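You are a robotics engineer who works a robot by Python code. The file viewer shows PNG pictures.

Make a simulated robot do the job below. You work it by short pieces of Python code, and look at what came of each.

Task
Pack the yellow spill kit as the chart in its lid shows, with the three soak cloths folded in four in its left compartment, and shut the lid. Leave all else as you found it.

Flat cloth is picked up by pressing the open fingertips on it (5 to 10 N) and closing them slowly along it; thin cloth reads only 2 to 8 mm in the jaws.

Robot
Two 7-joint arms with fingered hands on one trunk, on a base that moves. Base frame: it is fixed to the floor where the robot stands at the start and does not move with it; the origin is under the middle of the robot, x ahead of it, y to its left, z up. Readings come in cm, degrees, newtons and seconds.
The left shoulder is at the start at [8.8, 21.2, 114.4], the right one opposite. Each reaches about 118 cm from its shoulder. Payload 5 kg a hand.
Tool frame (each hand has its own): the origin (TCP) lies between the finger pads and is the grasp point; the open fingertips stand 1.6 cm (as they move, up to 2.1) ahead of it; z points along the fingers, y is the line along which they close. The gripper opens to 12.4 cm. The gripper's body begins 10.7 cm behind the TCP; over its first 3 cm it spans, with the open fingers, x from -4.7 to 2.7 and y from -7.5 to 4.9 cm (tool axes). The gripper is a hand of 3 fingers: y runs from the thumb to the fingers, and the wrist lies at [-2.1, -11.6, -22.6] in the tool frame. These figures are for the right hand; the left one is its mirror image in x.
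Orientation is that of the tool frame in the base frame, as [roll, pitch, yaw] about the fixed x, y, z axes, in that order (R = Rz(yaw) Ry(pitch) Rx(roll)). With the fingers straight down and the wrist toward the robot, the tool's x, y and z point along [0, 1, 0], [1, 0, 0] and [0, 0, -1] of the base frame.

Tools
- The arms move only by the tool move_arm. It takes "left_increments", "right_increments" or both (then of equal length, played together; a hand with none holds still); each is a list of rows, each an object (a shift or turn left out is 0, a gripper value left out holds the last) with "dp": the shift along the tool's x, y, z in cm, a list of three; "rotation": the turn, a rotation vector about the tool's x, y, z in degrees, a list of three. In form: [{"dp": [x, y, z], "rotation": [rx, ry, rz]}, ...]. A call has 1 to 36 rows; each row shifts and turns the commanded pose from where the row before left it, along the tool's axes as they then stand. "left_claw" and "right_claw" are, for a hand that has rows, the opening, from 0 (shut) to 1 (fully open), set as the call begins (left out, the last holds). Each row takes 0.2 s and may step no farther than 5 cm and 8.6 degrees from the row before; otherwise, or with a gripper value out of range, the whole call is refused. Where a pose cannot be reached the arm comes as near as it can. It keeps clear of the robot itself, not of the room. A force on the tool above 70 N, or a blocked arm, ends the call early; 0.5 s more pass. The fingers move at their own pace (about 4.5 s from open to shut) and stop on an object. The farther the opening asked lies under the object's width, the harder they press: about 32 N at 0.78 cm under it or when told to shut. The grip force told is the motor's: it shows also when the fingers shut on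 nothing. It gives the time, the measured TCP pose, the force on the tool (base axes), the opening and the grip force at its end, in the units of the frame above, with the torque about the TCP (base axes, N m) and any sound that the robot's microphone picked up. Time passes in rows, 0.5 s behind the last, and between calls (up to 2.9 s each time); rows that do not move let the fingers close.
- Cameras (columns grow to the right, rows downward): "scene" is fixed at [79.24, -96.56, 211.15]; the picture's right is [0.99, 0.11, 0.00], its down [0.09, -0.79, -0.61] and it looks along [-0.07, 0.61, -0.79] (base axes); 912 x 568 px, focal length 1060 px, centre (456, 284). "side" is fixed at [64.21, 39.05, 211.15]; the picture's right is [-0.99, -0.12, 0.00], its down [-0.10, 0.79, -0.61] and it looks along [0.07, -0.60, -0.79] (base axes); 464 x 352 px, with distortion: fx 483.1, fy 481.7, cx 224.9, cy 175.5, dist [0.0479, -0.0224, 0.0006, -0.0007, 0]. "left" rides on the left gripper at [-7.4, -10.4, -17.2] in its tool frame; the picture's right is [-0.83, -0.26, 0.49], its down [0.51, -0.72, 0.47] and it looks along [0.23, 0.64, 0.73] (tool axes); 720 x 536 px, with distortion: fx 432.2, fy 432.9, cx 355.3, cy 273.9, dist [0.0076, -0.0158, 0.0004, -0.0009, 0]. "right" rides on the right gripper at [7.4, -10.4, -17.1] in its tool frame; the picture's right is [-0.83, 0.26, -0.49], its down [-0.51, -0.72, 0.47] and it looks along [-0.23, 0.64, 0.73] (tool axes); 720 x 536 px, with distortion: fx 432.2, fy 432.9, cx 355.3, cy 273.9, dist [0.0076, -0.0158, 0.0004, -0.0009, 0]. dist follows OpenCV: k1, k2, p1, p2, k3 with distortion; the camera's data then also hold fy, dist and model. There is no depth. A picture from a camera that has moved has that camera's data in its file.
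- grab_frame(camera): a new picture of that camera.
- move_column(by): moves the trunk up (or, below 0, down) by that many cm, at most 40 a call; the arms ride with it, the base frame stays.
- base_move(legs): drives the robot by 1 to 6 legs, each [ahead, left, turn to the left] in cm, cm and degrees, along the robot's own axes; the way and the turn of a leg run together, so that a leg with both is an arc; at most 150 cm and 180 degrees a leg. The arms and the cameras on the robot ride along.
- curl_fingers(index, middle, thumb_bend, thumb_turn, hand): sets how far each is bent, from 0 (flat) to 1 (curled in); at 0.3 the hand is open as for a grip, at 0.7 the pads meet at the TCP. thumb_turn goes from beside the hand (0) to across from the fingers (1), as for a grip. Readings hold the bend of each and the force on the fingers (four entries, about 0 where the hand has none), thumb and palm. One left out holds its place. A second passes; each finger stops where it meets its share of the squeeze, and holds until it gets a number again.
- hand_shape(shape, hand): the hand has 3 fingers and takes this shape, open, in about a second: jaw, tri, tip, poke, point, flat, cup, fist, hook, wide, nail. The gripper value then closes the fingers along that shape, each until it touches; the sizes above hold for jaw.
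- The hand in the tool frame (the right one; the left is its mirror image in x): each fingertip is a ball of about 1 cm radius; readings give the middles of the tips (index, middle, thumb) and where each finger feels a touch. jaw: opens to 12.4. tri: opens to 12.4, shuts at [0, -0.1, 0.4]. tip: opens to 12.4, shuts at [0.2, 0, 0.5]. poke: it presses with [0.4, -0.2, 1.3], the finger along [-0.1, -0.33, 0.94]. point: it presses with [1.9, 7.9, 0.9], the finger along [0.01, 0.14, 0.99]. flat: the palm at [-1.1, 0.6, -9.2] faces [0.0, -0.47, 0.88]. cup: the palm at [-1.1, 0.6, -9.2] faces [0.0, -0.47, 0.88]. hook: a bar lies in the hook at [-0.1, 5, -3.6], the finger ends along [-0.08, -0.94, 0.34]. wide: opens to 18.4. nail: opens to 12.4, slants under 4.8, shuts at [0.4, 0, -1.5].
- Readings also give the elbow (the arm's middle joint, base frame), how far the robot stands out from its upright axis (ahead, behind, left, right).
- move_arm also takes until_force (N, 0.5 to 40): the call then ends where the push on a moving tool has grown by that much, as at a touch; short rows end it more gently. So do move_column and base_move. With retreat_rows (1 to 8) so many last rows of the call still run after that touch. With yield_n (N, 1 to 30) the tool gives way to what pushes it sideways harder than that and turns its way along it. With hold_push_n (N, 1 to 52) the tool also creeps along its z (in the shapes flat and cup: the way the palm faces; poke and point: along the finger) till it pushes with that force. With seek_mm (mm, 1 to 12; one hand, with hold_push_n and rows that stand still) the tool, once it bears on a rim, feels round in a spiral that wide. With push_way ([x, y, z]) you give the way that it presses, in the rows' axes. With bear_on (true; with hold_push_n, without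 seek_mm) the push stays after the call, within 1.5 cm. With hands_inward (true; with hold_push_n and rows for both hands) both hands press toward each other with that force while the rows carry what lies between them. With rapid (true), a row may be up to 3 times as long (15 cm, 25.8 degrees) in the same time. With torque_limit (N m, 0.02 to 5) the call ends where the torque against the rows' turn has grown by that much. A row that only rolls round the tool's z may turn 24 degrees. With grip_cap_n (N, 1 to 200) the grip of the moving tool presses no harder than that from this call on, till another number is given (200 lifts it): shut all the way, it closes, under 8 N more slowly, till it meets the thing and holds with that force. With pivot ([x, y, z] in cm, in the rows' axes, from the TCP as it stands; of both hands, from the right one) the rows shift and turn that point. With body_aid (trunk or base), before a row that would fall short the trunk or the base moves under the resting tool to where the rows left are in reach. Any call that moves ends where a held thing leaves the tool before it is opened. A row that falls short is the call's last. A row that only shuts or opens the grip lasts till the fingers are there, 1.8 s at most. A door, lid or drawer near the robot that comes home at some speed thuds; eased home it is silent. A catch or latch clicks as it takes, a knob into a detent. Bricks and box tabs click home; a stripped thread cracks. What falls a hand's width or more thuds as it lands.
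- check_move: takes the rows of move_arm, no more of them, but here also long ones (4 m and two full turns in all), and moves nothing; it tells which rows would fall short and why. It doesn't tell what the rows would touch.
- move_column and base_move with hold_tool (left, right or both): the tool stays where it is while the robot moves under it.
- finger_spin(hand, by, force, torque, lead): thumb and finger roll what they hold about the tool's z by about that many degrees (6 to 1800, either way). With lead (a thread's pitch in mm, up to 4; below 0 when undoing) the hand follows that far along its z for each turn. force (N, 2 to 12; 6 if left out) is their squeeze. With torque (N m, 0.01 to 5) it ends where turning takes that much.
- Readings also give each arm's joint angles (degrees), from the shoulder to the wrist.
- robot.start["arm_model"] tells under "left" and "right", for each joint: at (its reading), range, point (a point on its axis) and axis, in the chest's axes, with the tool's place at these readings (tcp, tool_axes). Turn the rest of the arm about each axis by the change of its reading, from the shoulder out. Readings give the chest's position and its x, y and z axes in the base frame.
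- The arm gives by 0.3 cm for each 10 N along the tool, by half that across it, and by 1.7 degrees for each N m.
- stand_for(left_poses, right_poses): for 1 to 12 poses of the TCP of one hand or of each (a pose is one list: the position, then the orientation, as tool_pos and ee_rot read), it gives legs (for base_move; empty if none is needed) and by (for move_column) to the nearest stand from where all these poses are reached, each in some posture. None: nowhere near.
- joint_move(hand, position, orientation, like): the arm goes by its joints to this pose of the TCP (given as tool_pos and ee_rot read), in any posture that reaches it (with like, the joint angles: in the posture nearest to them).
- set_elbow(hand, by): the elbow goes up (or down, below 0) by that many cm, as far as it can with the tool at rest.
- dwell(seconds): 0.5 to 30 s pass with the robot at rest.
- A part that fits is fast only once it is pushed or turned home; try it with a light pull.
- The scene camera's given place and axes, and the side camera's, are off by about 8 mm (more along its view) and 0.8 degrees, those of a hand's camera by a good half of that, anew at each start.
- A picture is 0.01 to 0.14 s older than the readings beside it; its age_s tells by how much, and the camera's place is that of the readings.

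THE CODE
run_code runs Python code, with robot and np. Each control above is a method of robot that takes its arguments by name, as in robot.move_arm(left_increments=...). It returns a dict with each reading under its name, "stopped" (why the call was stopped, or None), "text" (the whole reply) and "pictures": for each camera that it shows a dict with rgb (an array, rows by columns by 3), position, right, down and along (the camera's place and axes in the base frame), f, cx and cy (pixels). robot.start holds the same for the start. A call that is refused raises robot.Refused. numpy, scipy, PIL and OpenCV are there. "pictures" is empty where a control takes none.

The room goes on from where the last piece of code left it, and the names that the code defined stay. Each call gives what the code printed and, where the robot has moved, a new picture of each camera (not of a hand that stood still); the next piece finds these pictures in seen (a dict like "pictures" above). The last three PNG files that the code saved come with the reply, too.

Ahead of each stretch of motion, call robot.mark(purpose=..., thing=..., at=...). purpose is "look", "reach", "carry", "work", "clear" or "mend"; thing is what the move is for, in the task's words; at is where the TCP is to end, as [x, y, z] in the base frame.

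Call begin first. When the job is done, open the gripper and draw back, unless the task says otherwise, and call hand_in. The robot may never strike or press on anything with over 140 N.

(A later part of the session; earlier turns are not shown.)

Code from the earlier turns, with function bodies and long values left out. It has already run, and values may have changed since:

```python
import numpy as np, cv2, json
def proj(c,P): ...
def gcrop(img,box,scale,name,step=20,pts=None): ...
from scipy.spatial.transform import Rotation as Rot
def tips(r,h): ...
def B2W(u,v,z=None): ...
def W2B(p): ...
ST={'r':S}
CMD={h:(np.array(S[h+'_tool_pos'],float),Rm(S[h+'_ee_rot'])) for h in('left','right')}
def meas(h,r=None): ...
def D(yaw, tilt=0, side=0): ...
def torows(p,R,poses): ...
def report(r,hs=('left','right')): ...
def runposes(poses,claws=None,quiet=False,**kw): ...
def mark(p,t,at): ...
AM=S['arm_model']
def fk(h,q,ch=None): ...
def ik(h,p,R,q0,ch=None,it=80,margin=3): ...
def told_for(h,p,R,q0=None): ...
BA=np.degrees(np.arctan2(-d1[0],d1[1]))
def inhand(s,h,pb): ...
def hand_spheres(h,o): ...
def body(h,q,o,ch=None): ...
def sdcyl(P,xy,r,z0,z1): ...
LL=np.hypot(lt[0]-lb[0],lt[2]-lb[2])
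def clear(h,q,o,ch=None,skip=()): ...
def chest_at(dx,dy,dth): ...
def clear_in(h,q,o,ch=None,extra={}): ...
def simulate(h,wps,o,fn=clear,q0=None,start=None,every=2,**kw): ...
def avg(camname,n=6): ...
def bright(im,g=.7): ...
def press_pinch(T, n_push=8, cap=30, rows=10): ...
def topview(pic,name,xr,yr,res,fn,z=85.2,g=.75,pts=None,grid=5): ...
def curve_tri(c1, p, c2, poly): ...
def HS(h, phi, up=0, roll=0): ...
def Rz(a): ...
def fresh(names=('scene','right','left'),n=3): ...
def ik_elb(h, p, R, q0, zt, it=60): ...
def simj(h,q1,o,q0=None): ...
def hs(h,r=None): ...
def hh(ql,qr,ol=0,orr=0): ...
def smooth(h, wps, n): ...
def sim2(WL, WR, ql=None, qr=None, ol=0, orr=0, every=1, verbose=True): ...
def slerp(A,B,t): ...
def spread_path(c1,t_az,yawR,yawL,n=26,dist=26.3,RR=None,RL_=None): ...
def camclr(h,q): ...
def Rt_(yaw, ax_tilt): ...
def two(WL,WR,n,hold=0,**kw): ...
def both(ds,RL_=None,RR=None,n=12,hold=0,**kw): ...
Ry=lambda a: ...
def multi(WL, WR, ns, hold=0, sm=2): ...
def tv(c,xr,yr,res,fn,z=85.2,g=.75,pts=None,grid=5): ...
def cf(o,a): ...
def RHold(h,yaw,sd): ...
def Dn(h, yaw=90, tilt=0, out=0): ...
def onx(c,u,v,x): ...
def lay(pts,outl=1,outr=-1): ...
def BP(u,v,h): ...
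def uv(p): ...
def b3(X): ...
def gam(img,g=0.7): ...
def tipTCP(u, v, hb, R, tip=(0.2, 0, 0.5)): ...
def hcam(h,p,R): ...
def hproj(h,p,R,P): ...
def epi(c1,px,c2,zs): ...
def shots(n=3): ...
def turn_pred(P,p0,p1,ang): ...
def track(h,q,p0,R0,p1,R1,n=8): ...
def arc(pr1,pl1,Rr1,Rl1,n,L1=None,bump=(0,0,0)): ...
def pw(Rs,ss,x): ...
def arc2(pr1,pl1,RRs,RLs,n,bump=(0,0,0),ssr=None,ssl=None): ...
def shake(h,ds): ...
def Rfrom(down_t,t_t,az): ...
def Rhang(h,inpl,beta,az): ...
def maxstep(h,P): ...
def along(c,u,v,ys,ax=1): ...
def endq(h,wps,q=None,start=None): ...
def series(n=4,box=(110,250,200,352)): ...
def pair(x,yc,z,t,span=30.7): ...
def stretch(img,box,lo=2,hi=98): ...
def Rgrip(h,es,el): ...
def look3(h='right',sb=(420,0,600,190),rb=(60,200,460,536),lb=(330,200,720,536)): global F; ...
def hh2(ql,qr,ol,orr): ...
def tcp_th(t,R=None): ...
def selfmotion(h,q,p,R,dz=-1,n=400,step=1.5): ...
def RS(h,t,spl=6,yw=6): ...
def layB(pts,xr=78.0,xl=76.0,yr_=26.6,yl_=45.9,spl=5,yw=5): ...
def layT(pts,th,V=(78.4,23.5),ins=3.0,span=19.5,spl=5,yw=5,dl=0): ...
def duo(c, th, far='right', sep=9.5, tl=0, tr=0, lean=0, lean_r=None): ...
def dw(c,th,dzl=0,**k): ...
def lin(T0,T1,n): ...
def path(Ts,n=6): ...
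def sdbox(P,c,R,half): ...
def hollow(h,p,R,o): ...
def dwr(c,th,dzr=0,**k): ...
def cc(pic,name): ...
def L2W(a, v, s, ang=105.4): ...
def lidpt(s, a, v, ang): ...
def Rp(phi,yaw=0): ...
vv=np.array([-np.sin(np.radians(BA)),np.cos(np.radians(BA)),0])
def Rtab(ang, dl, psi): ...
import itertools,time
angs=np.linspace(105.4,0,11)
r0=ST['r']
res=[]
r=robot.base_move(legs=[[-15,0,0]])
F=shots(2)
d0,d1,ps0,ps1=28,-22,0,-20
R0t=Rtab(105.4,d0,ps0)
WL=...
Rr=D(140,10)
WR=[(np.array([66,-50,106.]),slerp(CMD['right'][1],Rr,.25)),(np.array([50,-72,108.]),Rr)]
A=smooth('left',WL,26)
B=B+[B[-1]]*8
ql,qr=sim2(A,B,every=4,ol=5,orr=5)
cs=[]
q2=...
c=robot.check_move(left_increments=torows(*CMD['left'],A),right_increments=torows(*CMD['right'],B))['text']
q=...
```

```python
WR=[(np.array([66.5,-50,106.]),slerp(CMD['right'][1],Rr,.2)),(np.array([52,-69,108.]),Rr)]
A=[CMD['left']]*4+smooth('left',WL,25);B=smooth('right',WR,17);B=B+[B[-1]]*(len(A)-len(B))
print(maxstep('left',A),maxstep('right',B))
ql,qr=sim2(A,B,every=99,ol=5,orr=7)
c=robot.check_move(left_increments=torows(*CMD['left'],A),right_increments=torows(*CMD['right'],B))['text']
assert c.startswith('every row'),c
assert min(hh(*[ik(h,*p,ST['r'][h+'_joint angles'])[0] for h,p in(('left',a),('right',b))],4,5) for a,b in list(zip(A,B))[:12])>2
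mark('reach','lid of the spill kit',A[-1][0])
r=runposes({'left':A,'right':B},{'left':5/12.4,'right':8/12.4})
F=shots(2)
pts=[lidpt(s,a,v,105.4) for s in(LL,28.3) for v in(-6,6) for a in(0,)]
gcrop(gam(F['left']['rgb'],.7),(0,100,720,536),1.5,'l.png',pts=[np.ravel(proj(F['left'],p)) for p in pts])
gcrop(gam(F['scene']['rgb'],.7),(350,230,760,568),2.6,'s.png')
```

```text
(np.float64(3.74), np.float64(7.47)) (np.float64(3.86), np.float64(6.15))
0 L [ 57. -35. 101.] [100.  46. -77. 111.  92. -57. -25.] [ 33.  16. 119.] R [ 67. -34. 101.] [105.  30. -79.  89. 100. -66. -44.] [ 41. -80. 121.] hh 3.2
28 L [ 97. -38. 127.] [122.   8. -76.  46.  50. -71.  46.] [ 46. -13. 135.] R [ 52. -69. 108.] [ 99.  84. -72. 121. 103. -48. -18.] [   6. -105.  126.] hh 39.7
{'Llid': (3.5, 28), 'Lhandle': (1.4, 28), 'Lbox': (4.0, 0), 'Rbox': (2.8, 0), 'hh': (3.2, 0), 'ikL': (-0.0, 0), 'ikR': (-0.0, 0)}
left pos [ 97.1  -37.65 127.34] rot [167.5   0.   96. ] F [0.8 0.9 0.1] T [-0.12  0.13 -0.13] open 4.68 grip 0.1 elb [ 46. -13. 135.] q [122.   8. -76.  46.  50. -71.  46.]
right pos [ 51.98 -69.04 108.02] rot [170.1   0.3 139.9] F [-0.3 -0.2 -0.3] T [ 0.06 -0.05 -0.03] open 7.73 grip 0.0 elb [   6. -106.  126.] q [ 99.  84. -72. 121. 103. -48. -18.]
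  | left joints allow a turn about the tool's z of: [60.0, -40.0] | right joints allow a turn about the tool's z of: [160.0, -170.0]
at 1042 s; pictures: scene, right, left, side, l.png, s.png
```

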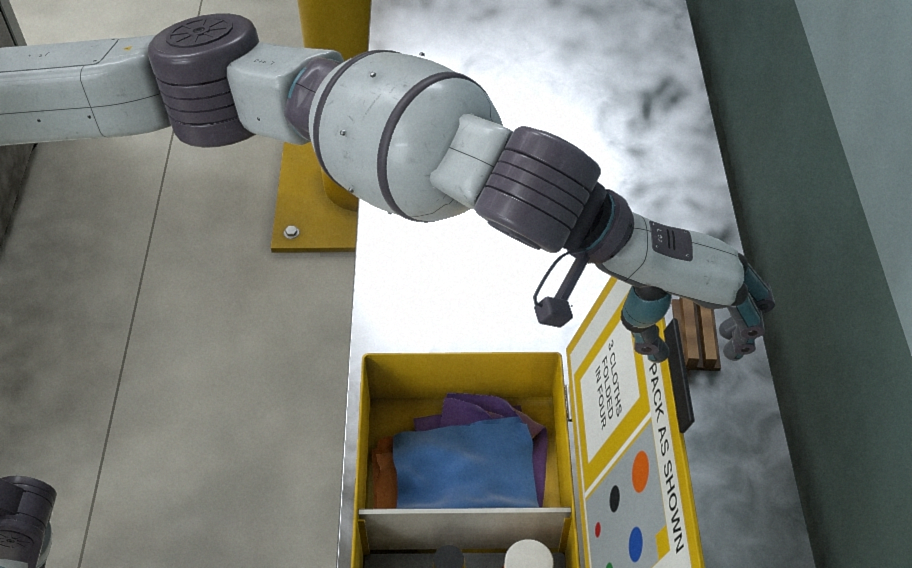

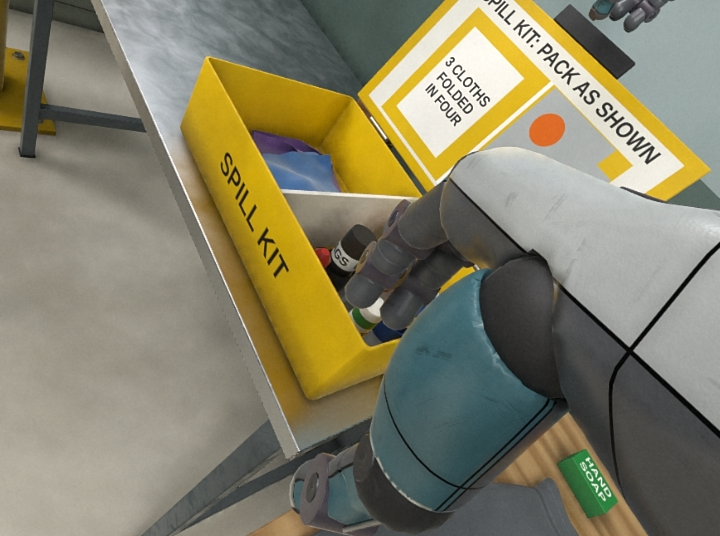

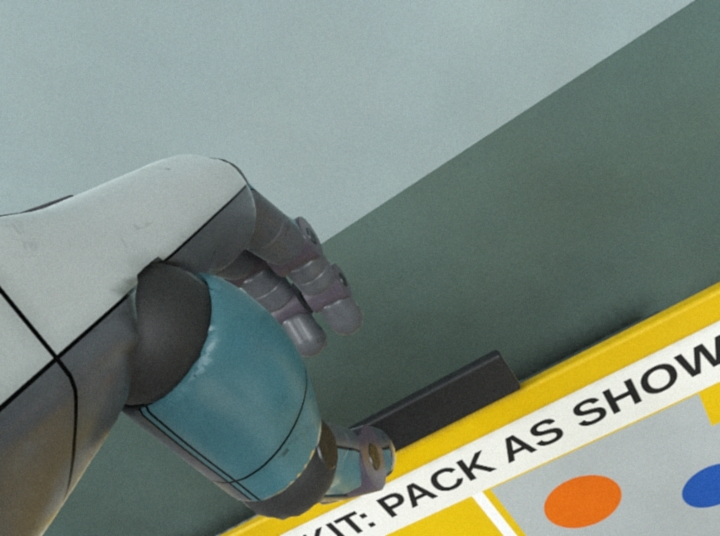

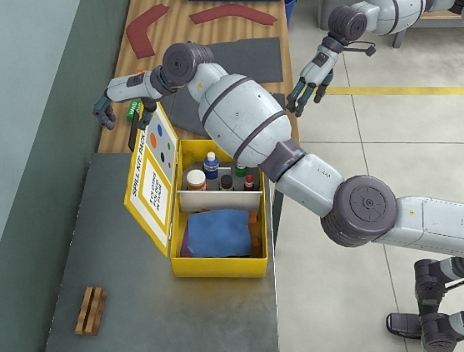

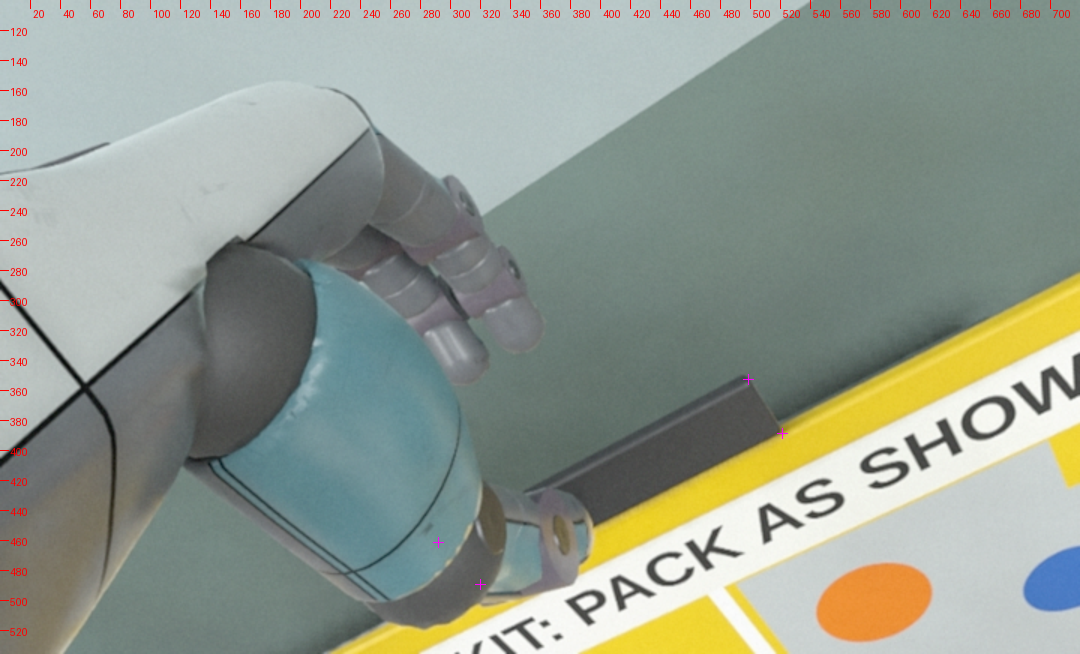

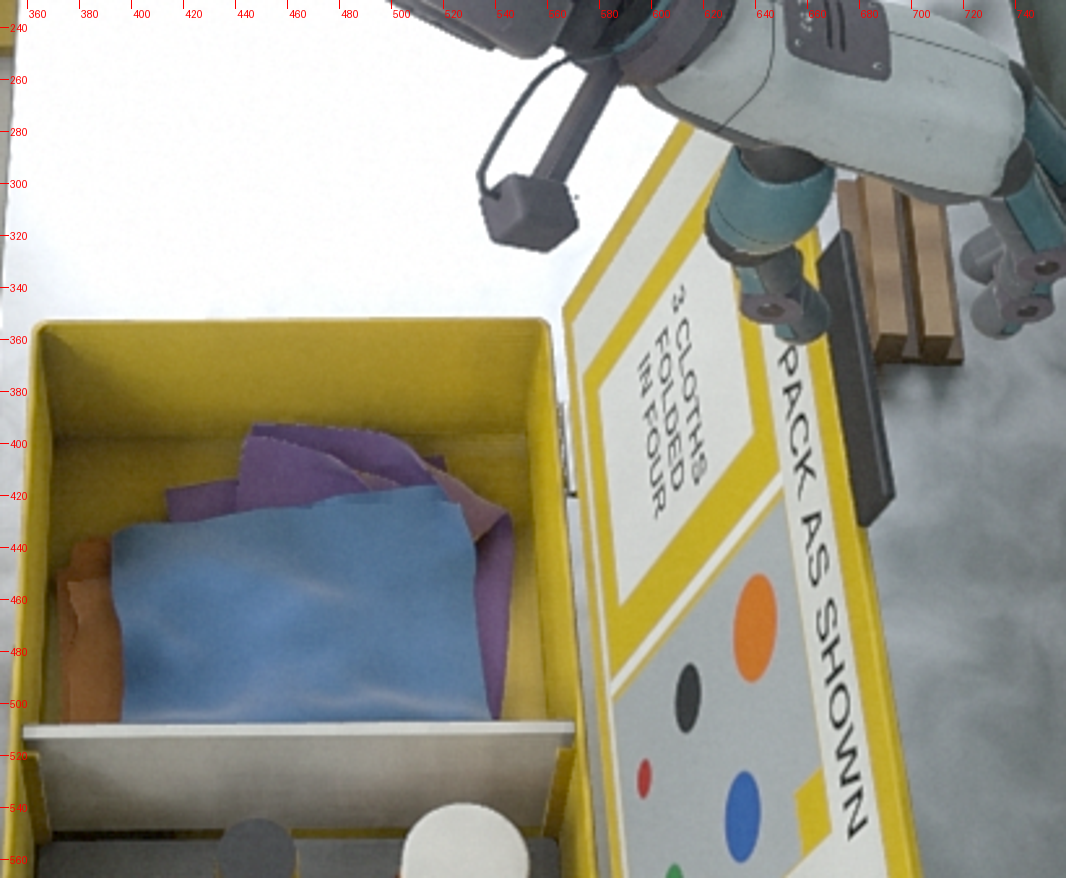

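```python
def lidpose(ang,a):
    f=(105.4-ang)/105.4
    return lidpt(26.5+.65*f,a,1,ang),Rtab(ang,d0+(d1-d0)*f,ps0+(ps1-ps0)*f)
q=np.array(ST['r']['left_joint angles'],float)
def told(p,R):
    global q
    q,_,_=ik('left',p,R,q);return told_for('left',p,R,q)
p,R=lidpose(105.4,.1);Pin=told(p,R);print(Pin[0]-p)
Ain=smooth('left',[Pin],6)
n=28;t=np.arange(1,n+1)/n;s=.2*t+.8*(10*t**3-15*t**4+6*t**5)
Arc=[]
for x in s:
    ang=105.4-x*(105.4-5);p,R=lidpose(ang,.1+.5*x);Arc.append(told(p,R))
print(Arc[-1][0]-p,q.round(0))
sv=CMD['left'];CMD['left']=Pin;print(maxstep('left',Arc));CMD['left']=sv
print(robot.check_move(left_increments=torows(*CMD['left'],Ain+Arc))['text'][:400])
```

```text
[0.1 0.3 0. ]
[ 0.16  0.21 -0.11] [  90.   34. -104.  121.  -47.  -86.  112.]
(np.float64(2.88), np.float64(3.4))
every row is in reach
left fingertips at the last pose, as now bent (base frame): [[63.0, -42.2, 102.6], [63.4, -39.7, 102.2], [60.2, -41.6, 96.2]]
at 1042 s; pictures: scene, side
```

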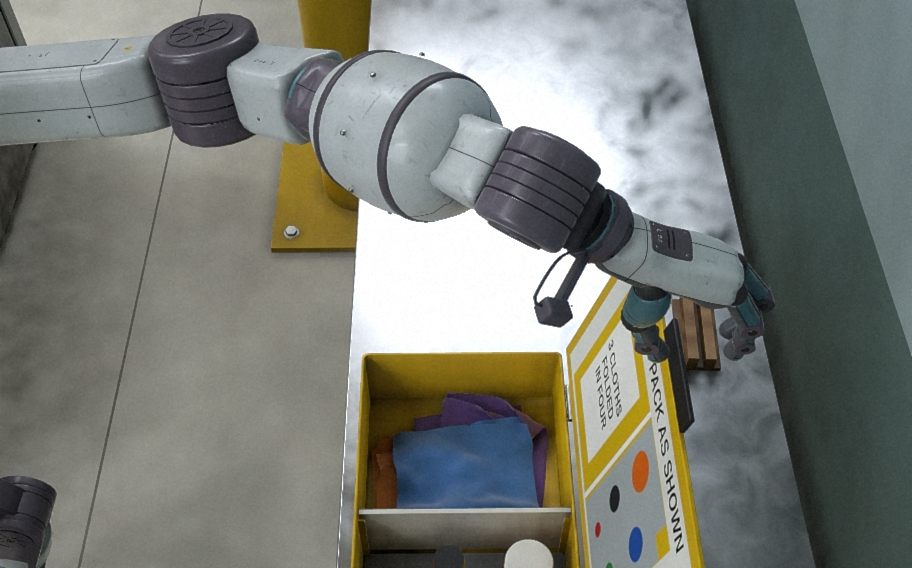

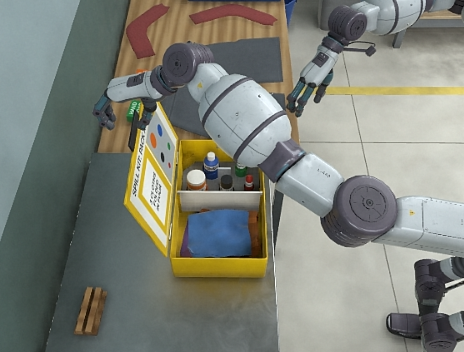

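```python
mark('reach','lid of the spill kit',Pin[0])
r=runposes({'left':Ain},{'left':3/12.4})
q=np.array(r['left_joint angles'],float)
S1=[told(*lidpose(a,.1)) for a in(105.2,104.6,103.7,102.7,101.7,100.7,99.7,98.7)]
mark('work','lid of the spill kit',lidpose(0,.4)[0])
r=runposes({'left':S1},{'left':1.7/12.4},until_force=10)
print(r['left_finger forces'],r['left_fingertips'])
```

```text
left pos [ 95.77 -37.5  122.75] rot [167.3   0.   96.5] F [ 1.2  0.6 -0.2] T [-0.09  0.15 -0.1 ] open 2.86 grip 0.0 elb [ 46. -11. 132.] q [119.  11. -76.  54.  47. -72.  51.]
  | left joints allow a turn about the tool's z of: [70.0, -50.0]
left pos [ 92.74 -37.86 123.48] rot [163.8   1.5  95.9] F [1.2 0.3 0.1] T [-0.06  0.14 -0.09] open 1.71 grip 0.1 elb [ 45.  -6. 131.] q [118.  16. -77.  66.  44. -73.  58.]
  | left joints allow a turn about the tool's z of: [90.0, -70.0]
[0.2, 0.0, 0.0, 0.1, 0.0, 0.1] [[-0.79, 1.78, 0.48], [1.59, 1.94, 0.31], [0.01, -1.97, 0.36]]
at 1046 s; pictures: scene, left, side
```

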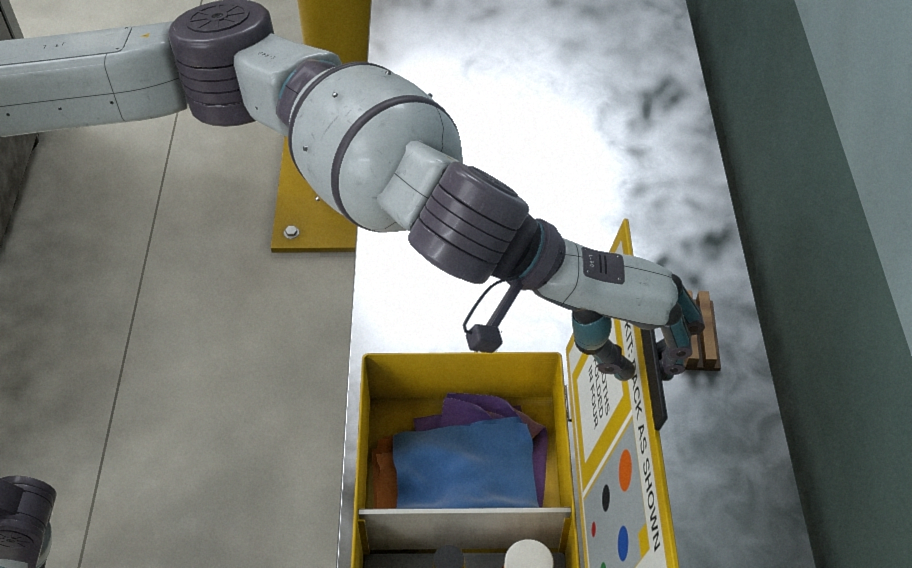

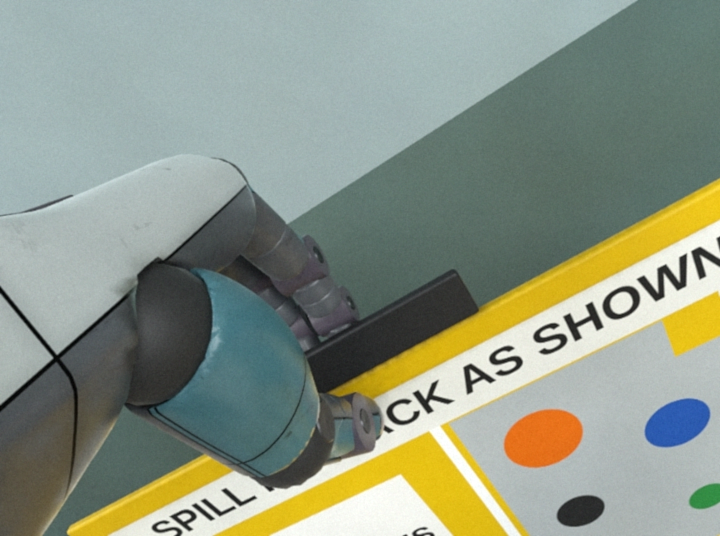

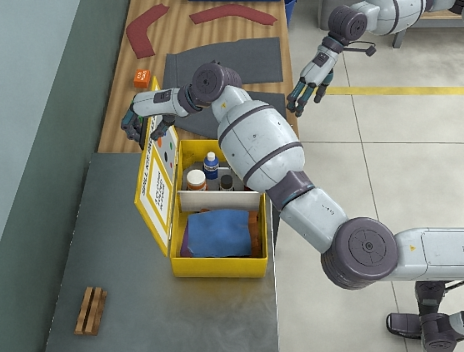

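```python
q=np.array(r['left_joint angles'],float)
n=26;t=np.arange(1,n+1)/n;s=.25*t+.75*(10*t**3-15*t**4+6*t**5)
Arc=[told(*lidpose(98.7-x*(98.7-6),.1+.5*x)) for x in s]
print(maxstep('left',Arc))
r=runposes({'left':Arc})
print(r['left_finger forces'],r['left_fingertips'],[W2B(x).round(1) for x in tips(r,'left')])
F=shots(2)
gcrop(gam(F['right']['rgb'],.8),(100,0,520,420),2.4,'r.png')
```

```text
(np.float64(2.79), np.float64(3.29))
left pos [ 61.4  -41.31  99.96] rot [113.9   7.9  79.4] F [ 0.7  1.1 -2.6] T [-0.01 -0.1  -0.21] open 1.74 grip 0.2 elb [ 36.   8. 109.] q [  90.   35. -104.  121.  -46.  -87.  111.]
  | left joints allow a turn about the tool's z of: [320.0, -170.0]
[0.0, 0.0, 0.1, 0.0, 2.0, 0.0] [[-0.79, 1.78, 0.48], [1.59, 1.94, 0.31], [-0.09, -1.93, 0.43]] [array([-13. ,   0.3, 101.5]), array([-12.4,   2.6, 101.4]), array([-14.4,   1. ,  98.1])]
at 1051 s; pictures: scene, left, side, r.png
```

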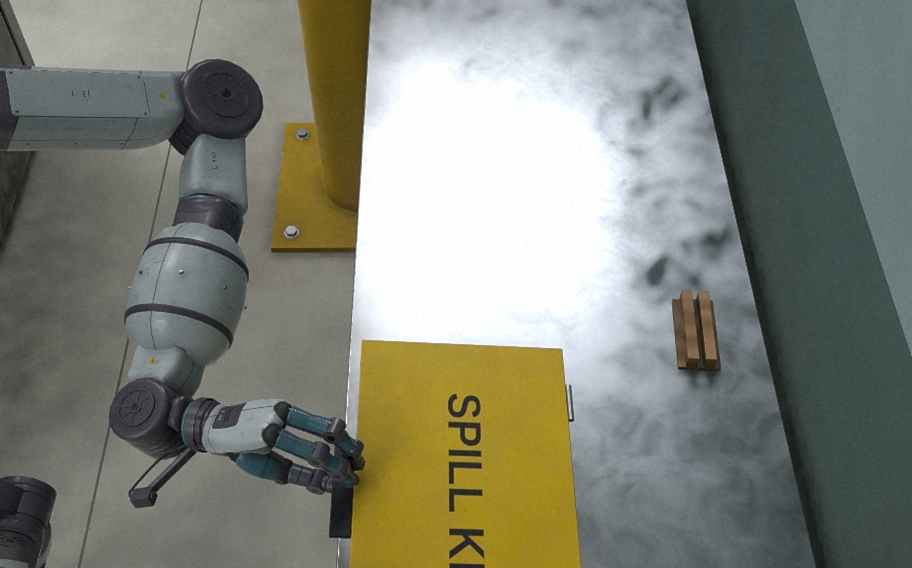

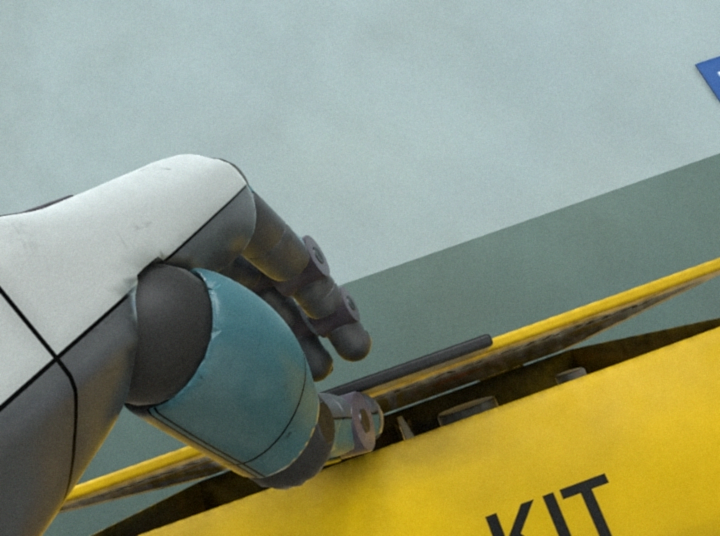

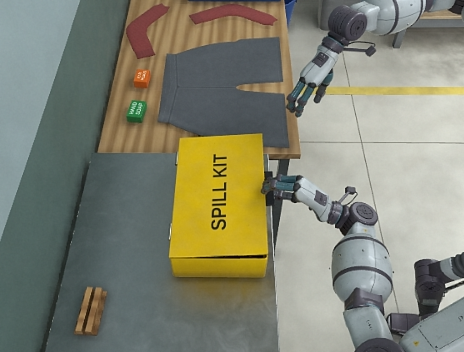

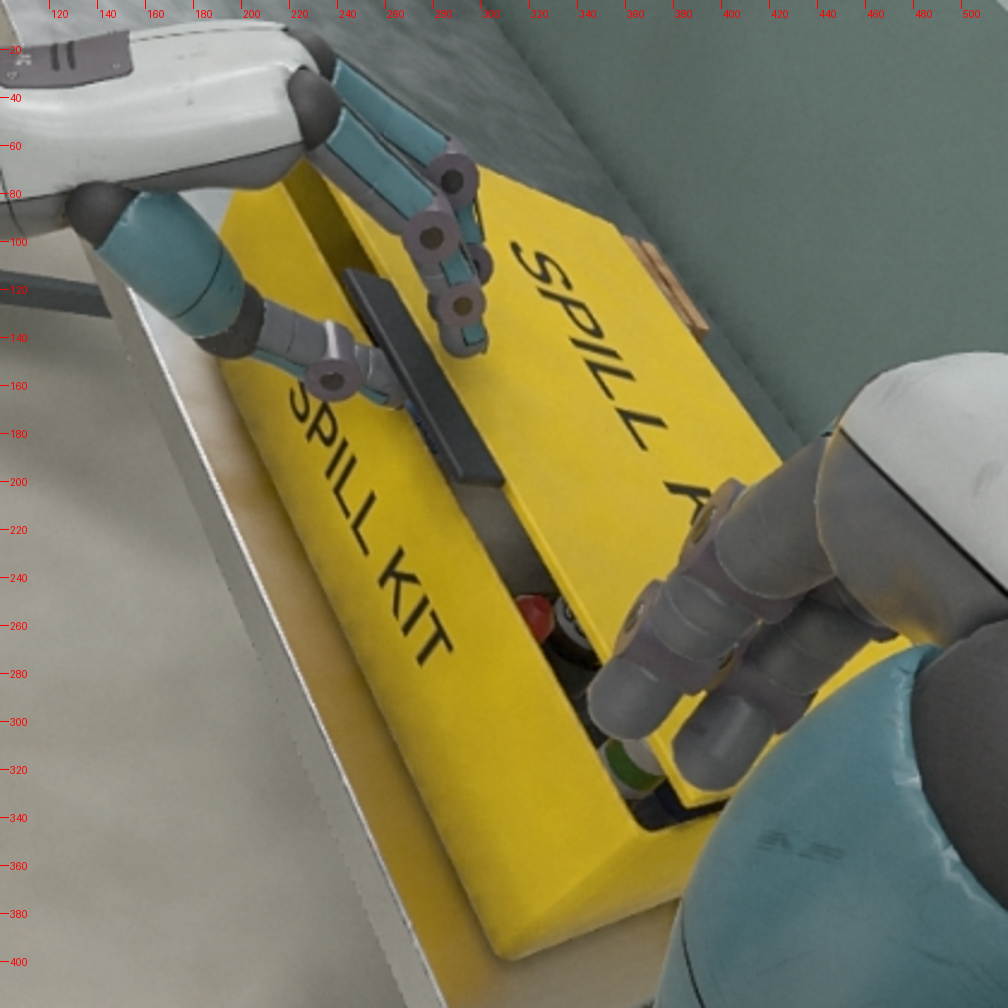

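```python
p0,R0=CMD['left'];uu=np.array([np.cos(np.radians(BA)),np.sin(np.radians(BA)),0])
dz=np.cumsum([.2,.35,.4,.4,.35,.3,.25,.2,.2,.2,.2,.2,.2,.15,.15,.15,.15])
P=[(p0-uu*.3*min(1,(i+1)/3)-[0,0,d],R0) for i,d in enumerate(dz)]
print(dz[-1])
r=runposes({'left':P},until_force=6)
print(r['left_finger forces'],[W2B(x).round(1) for x in tips(r,'left')])
F=shots(2)
gcrop(gam(F['right']['rgb'],.8),(100,0,520,420),2.4,'r.png')
gcrop(gam(F['left']['rgb'],.8),(0,200,720,536),1.5,'l.png')
```

```text
4.050000000000001
STOPPED: stopped in row 17 (left hand): the force on the tool changed by as much as was asked; the commanded pose now lies on the row's line, as far along as the tool got
left pos [ 61.   -41.38  96.51] rot [113.7   7.8  79.4] F [0.6 1.1 3. ] T [ 0.04 -0.21 -0.24] open 1.79 grip 0.1 elb [ 35.   8. 107.] q [  87.   34. -104.  118.  -50.  -86.  113.]
  | left joints allow a turn about the tool's z of: [320.0, -170.0] | heard: click | stopped in row 17 (left hand): the force on the tool changed by as much as was asked; the commanded pose now lies on the row's line, as far along as the tool got
  off target left [-0.12 -0.02  0.62]
[0.0, 3.8, 0.0, 0.1, 0.0, 0.0] [array([-13.4,   0.3,  98. ]), array([-12.6,   2.5,  97.8]), array([-14.9,   1.1,  94.7])]
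at 1055 s; pictures: scene, left, side, r.png, l.png
```

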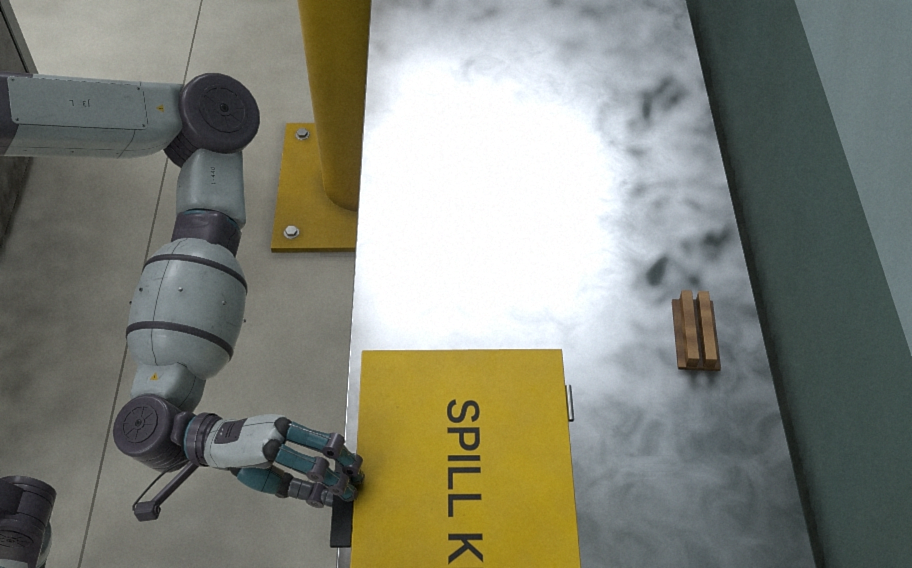

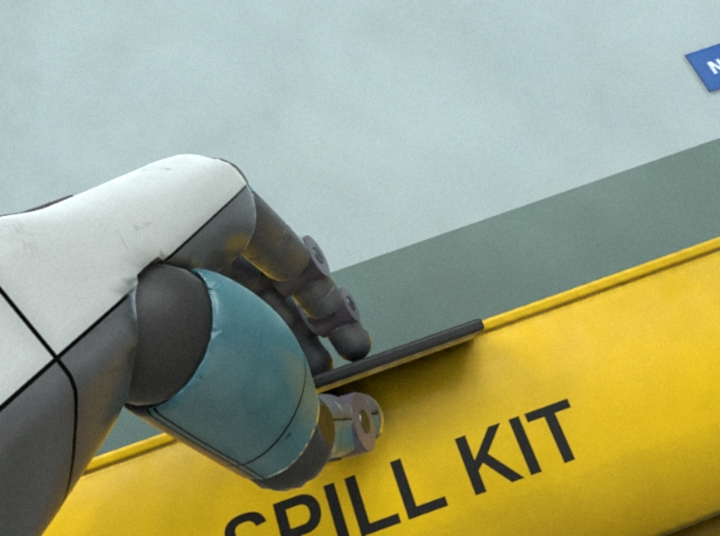

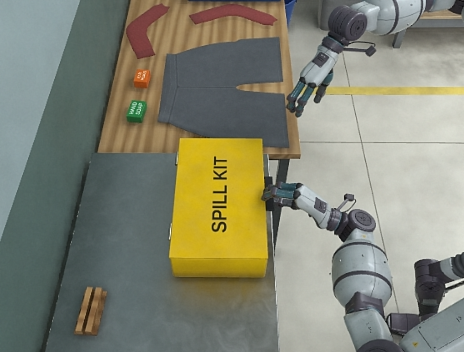

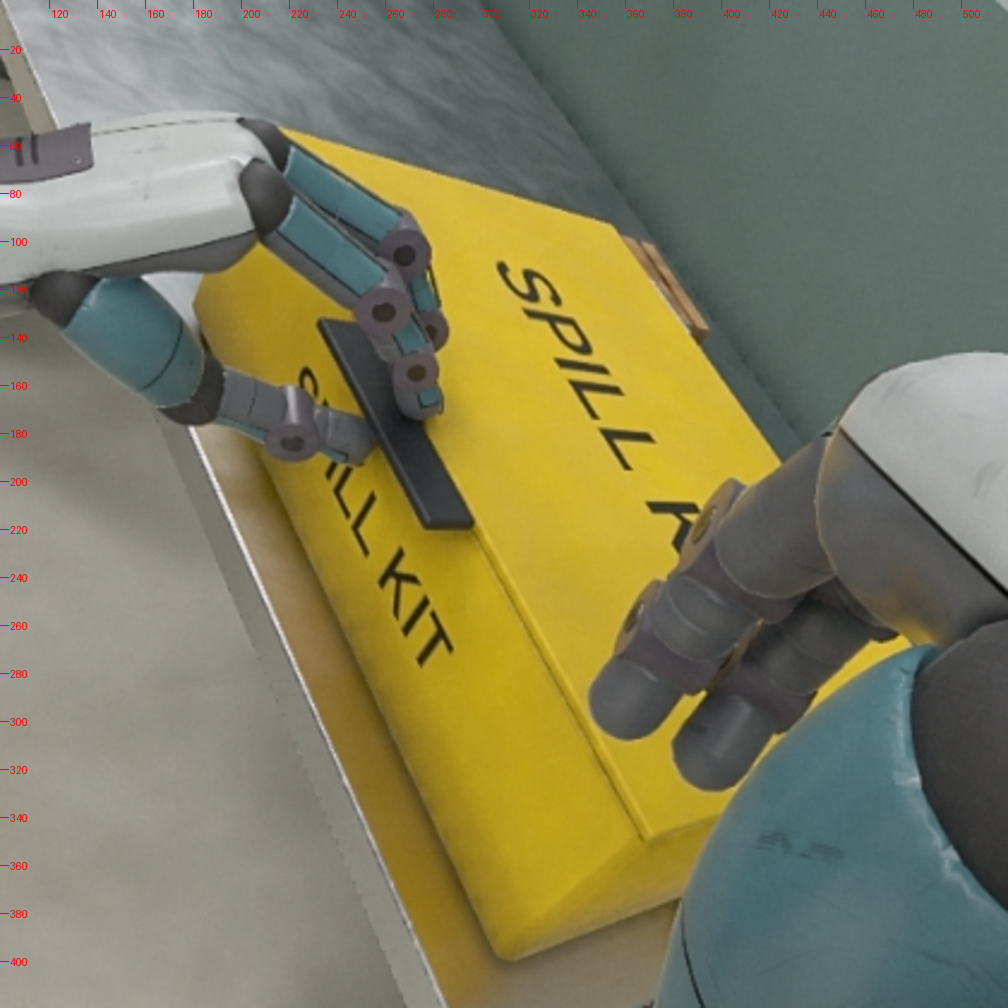

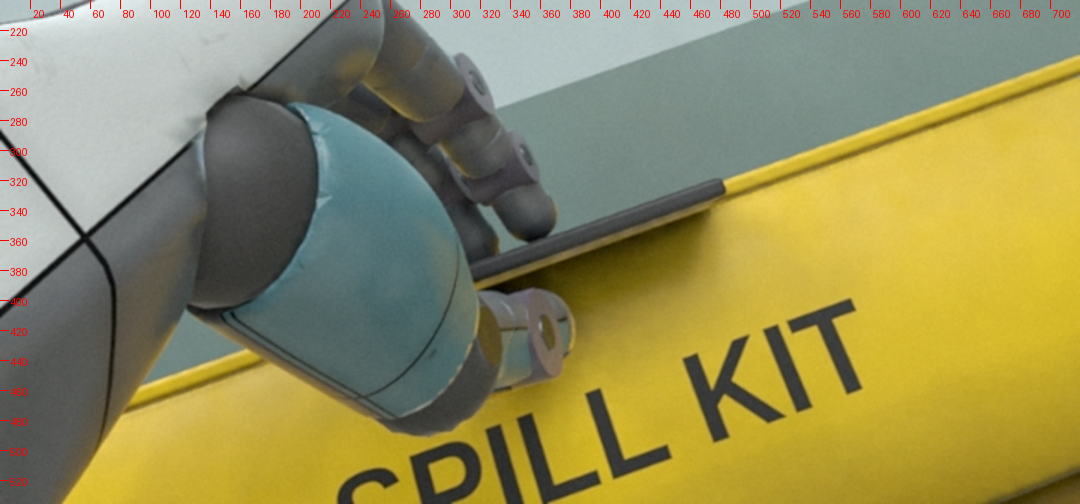

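```python
p0,R0=CMD['left']
W=[(p0-uu*1.2+[0,0,.45],R0),(p0-uu*5+[0,1.5,.6],R0),(p0+[-9,14,2.5],Rot.from_rotvec(vv*8,degrees=True).as_matrix()@R0)]
A=smooth('left',W,15)
print(maxstep('left',A));print(np.array([a[0]-p0 for a in A[:6]]).round(2))
q=np.array(ST['r']['left_joint angles'],float)
for a in A: q,e,pts=ik('left',*a,q)
print(q.round(0),e,pts[3].round(0),pts[5].round(0),np.linalg.norm(pts[5]-pts[1]),clear('left',q,8))
c=robot.check_move(left_increments=torows(*CMD['left'],A))['text'];print(c[:200])
if c.startswith('every row'):
    mark('clear','lid of the spill kit',A[-1][0])
    r=runposes({'left':A},{'left':8/12.4})
    F=shots(2)
    gcrop(gam(F['right']['rgb'],.8),(100,0,520,420),2.4,'r.png')
```

```text
(np.float64(2.03), np.float64(1.16))
[[-0.3  -0.03  0.11]
 [-0.82 -0.07  0.29]
 [-1.63  0.05  0.43]
 [-2.8   0.34  0.51]
 [-4.11  1.06  0.62]
 [-5.15  2.51  0.83]]
[  88.   56. -108.  138.  -47.  -83.  114.] 0.003729242711687008 [ 25.  22. 113.] [ 27. -21. 101.] 39.822245091196706 {'lid': 31.2, 'handle': 43.2, 'box': 7.1, 'wall': 61.8, 'table': 11.8, 'stand': 50.5, 'post': 56.3}
every row is in reach
left fingertips at the last pose, as now bent (base frame): [[53.4, -28.1, 100.3], [53.9, -25.8, 100.0], [51.4, -27.5, 97.2]]
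left pos [ 52.12 -27.25  98.91] rot [121.7  10.2  80.3] F [ 0.4  1.1 -0.5] T [-0.03 -0.08 -0.23] open 7.87 grip 0.1 elb [ 24.  22. 113.] q [  88.   56. -107.  138.  -47.  -82.  114.]
  | left joints allow a turn about the tool's z of: [110.0, -140.0]
at 1059 s; pictures: scene, left, side, r.png
```

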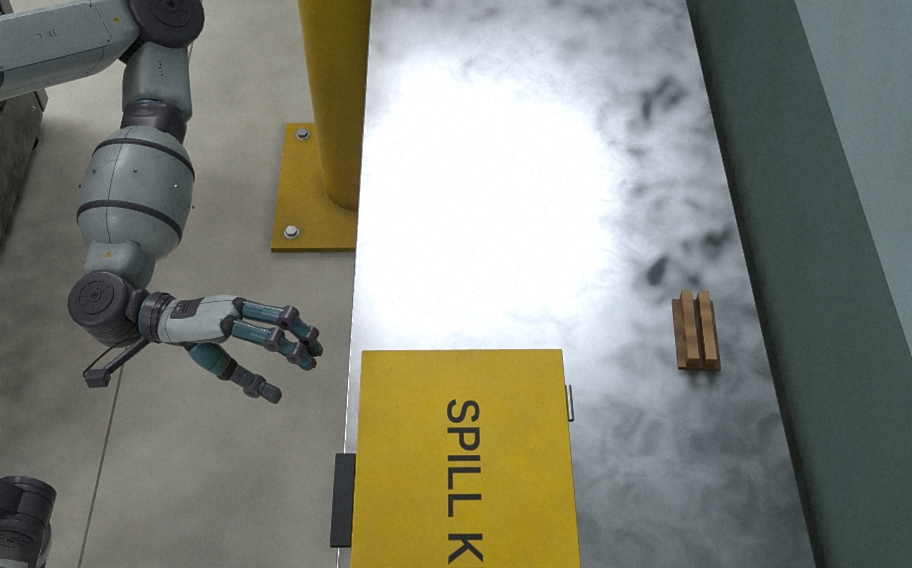

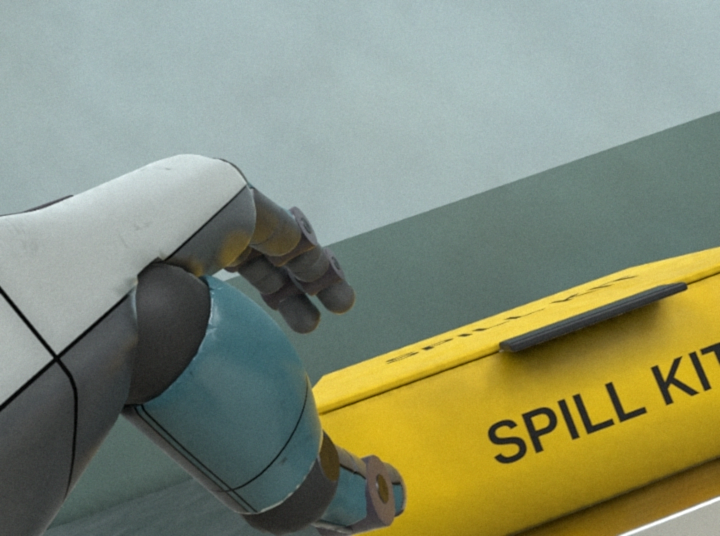

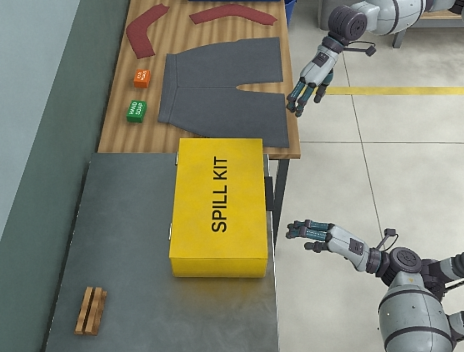

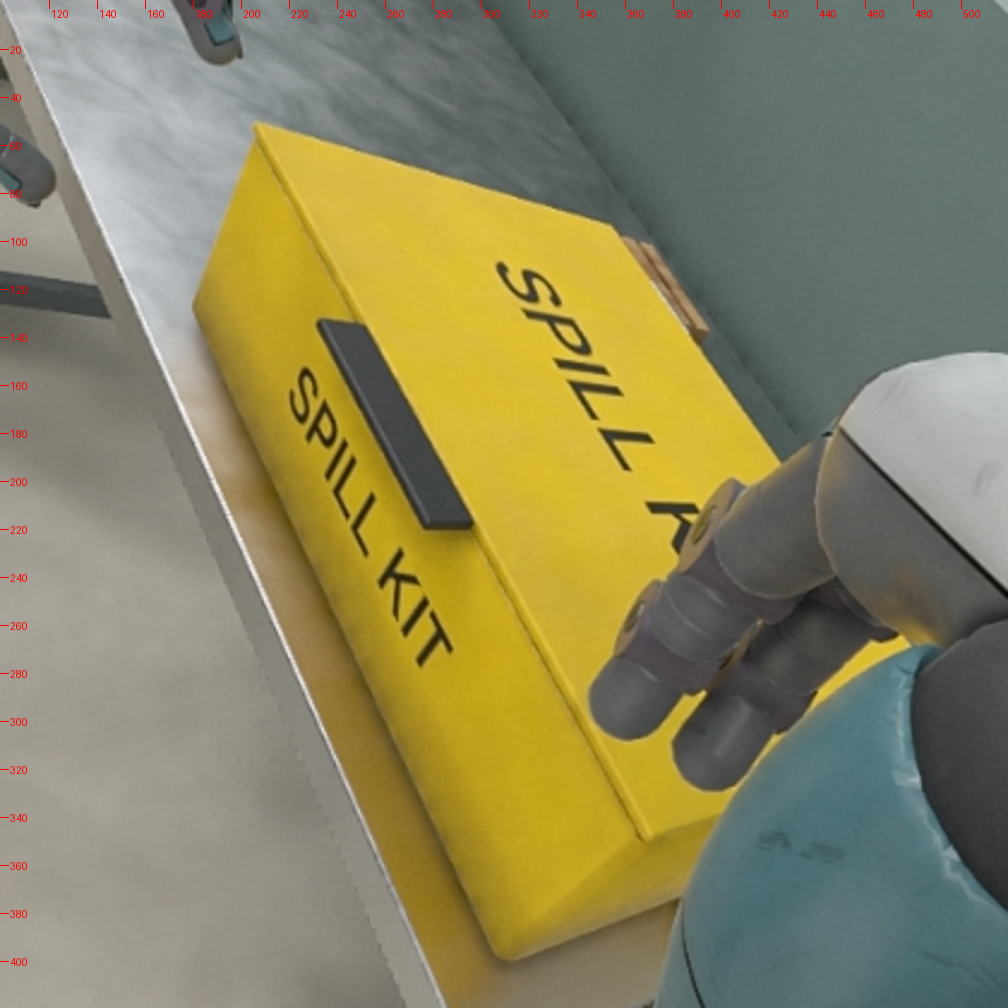

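Request:
hand_in()

```text
Handed in.
```

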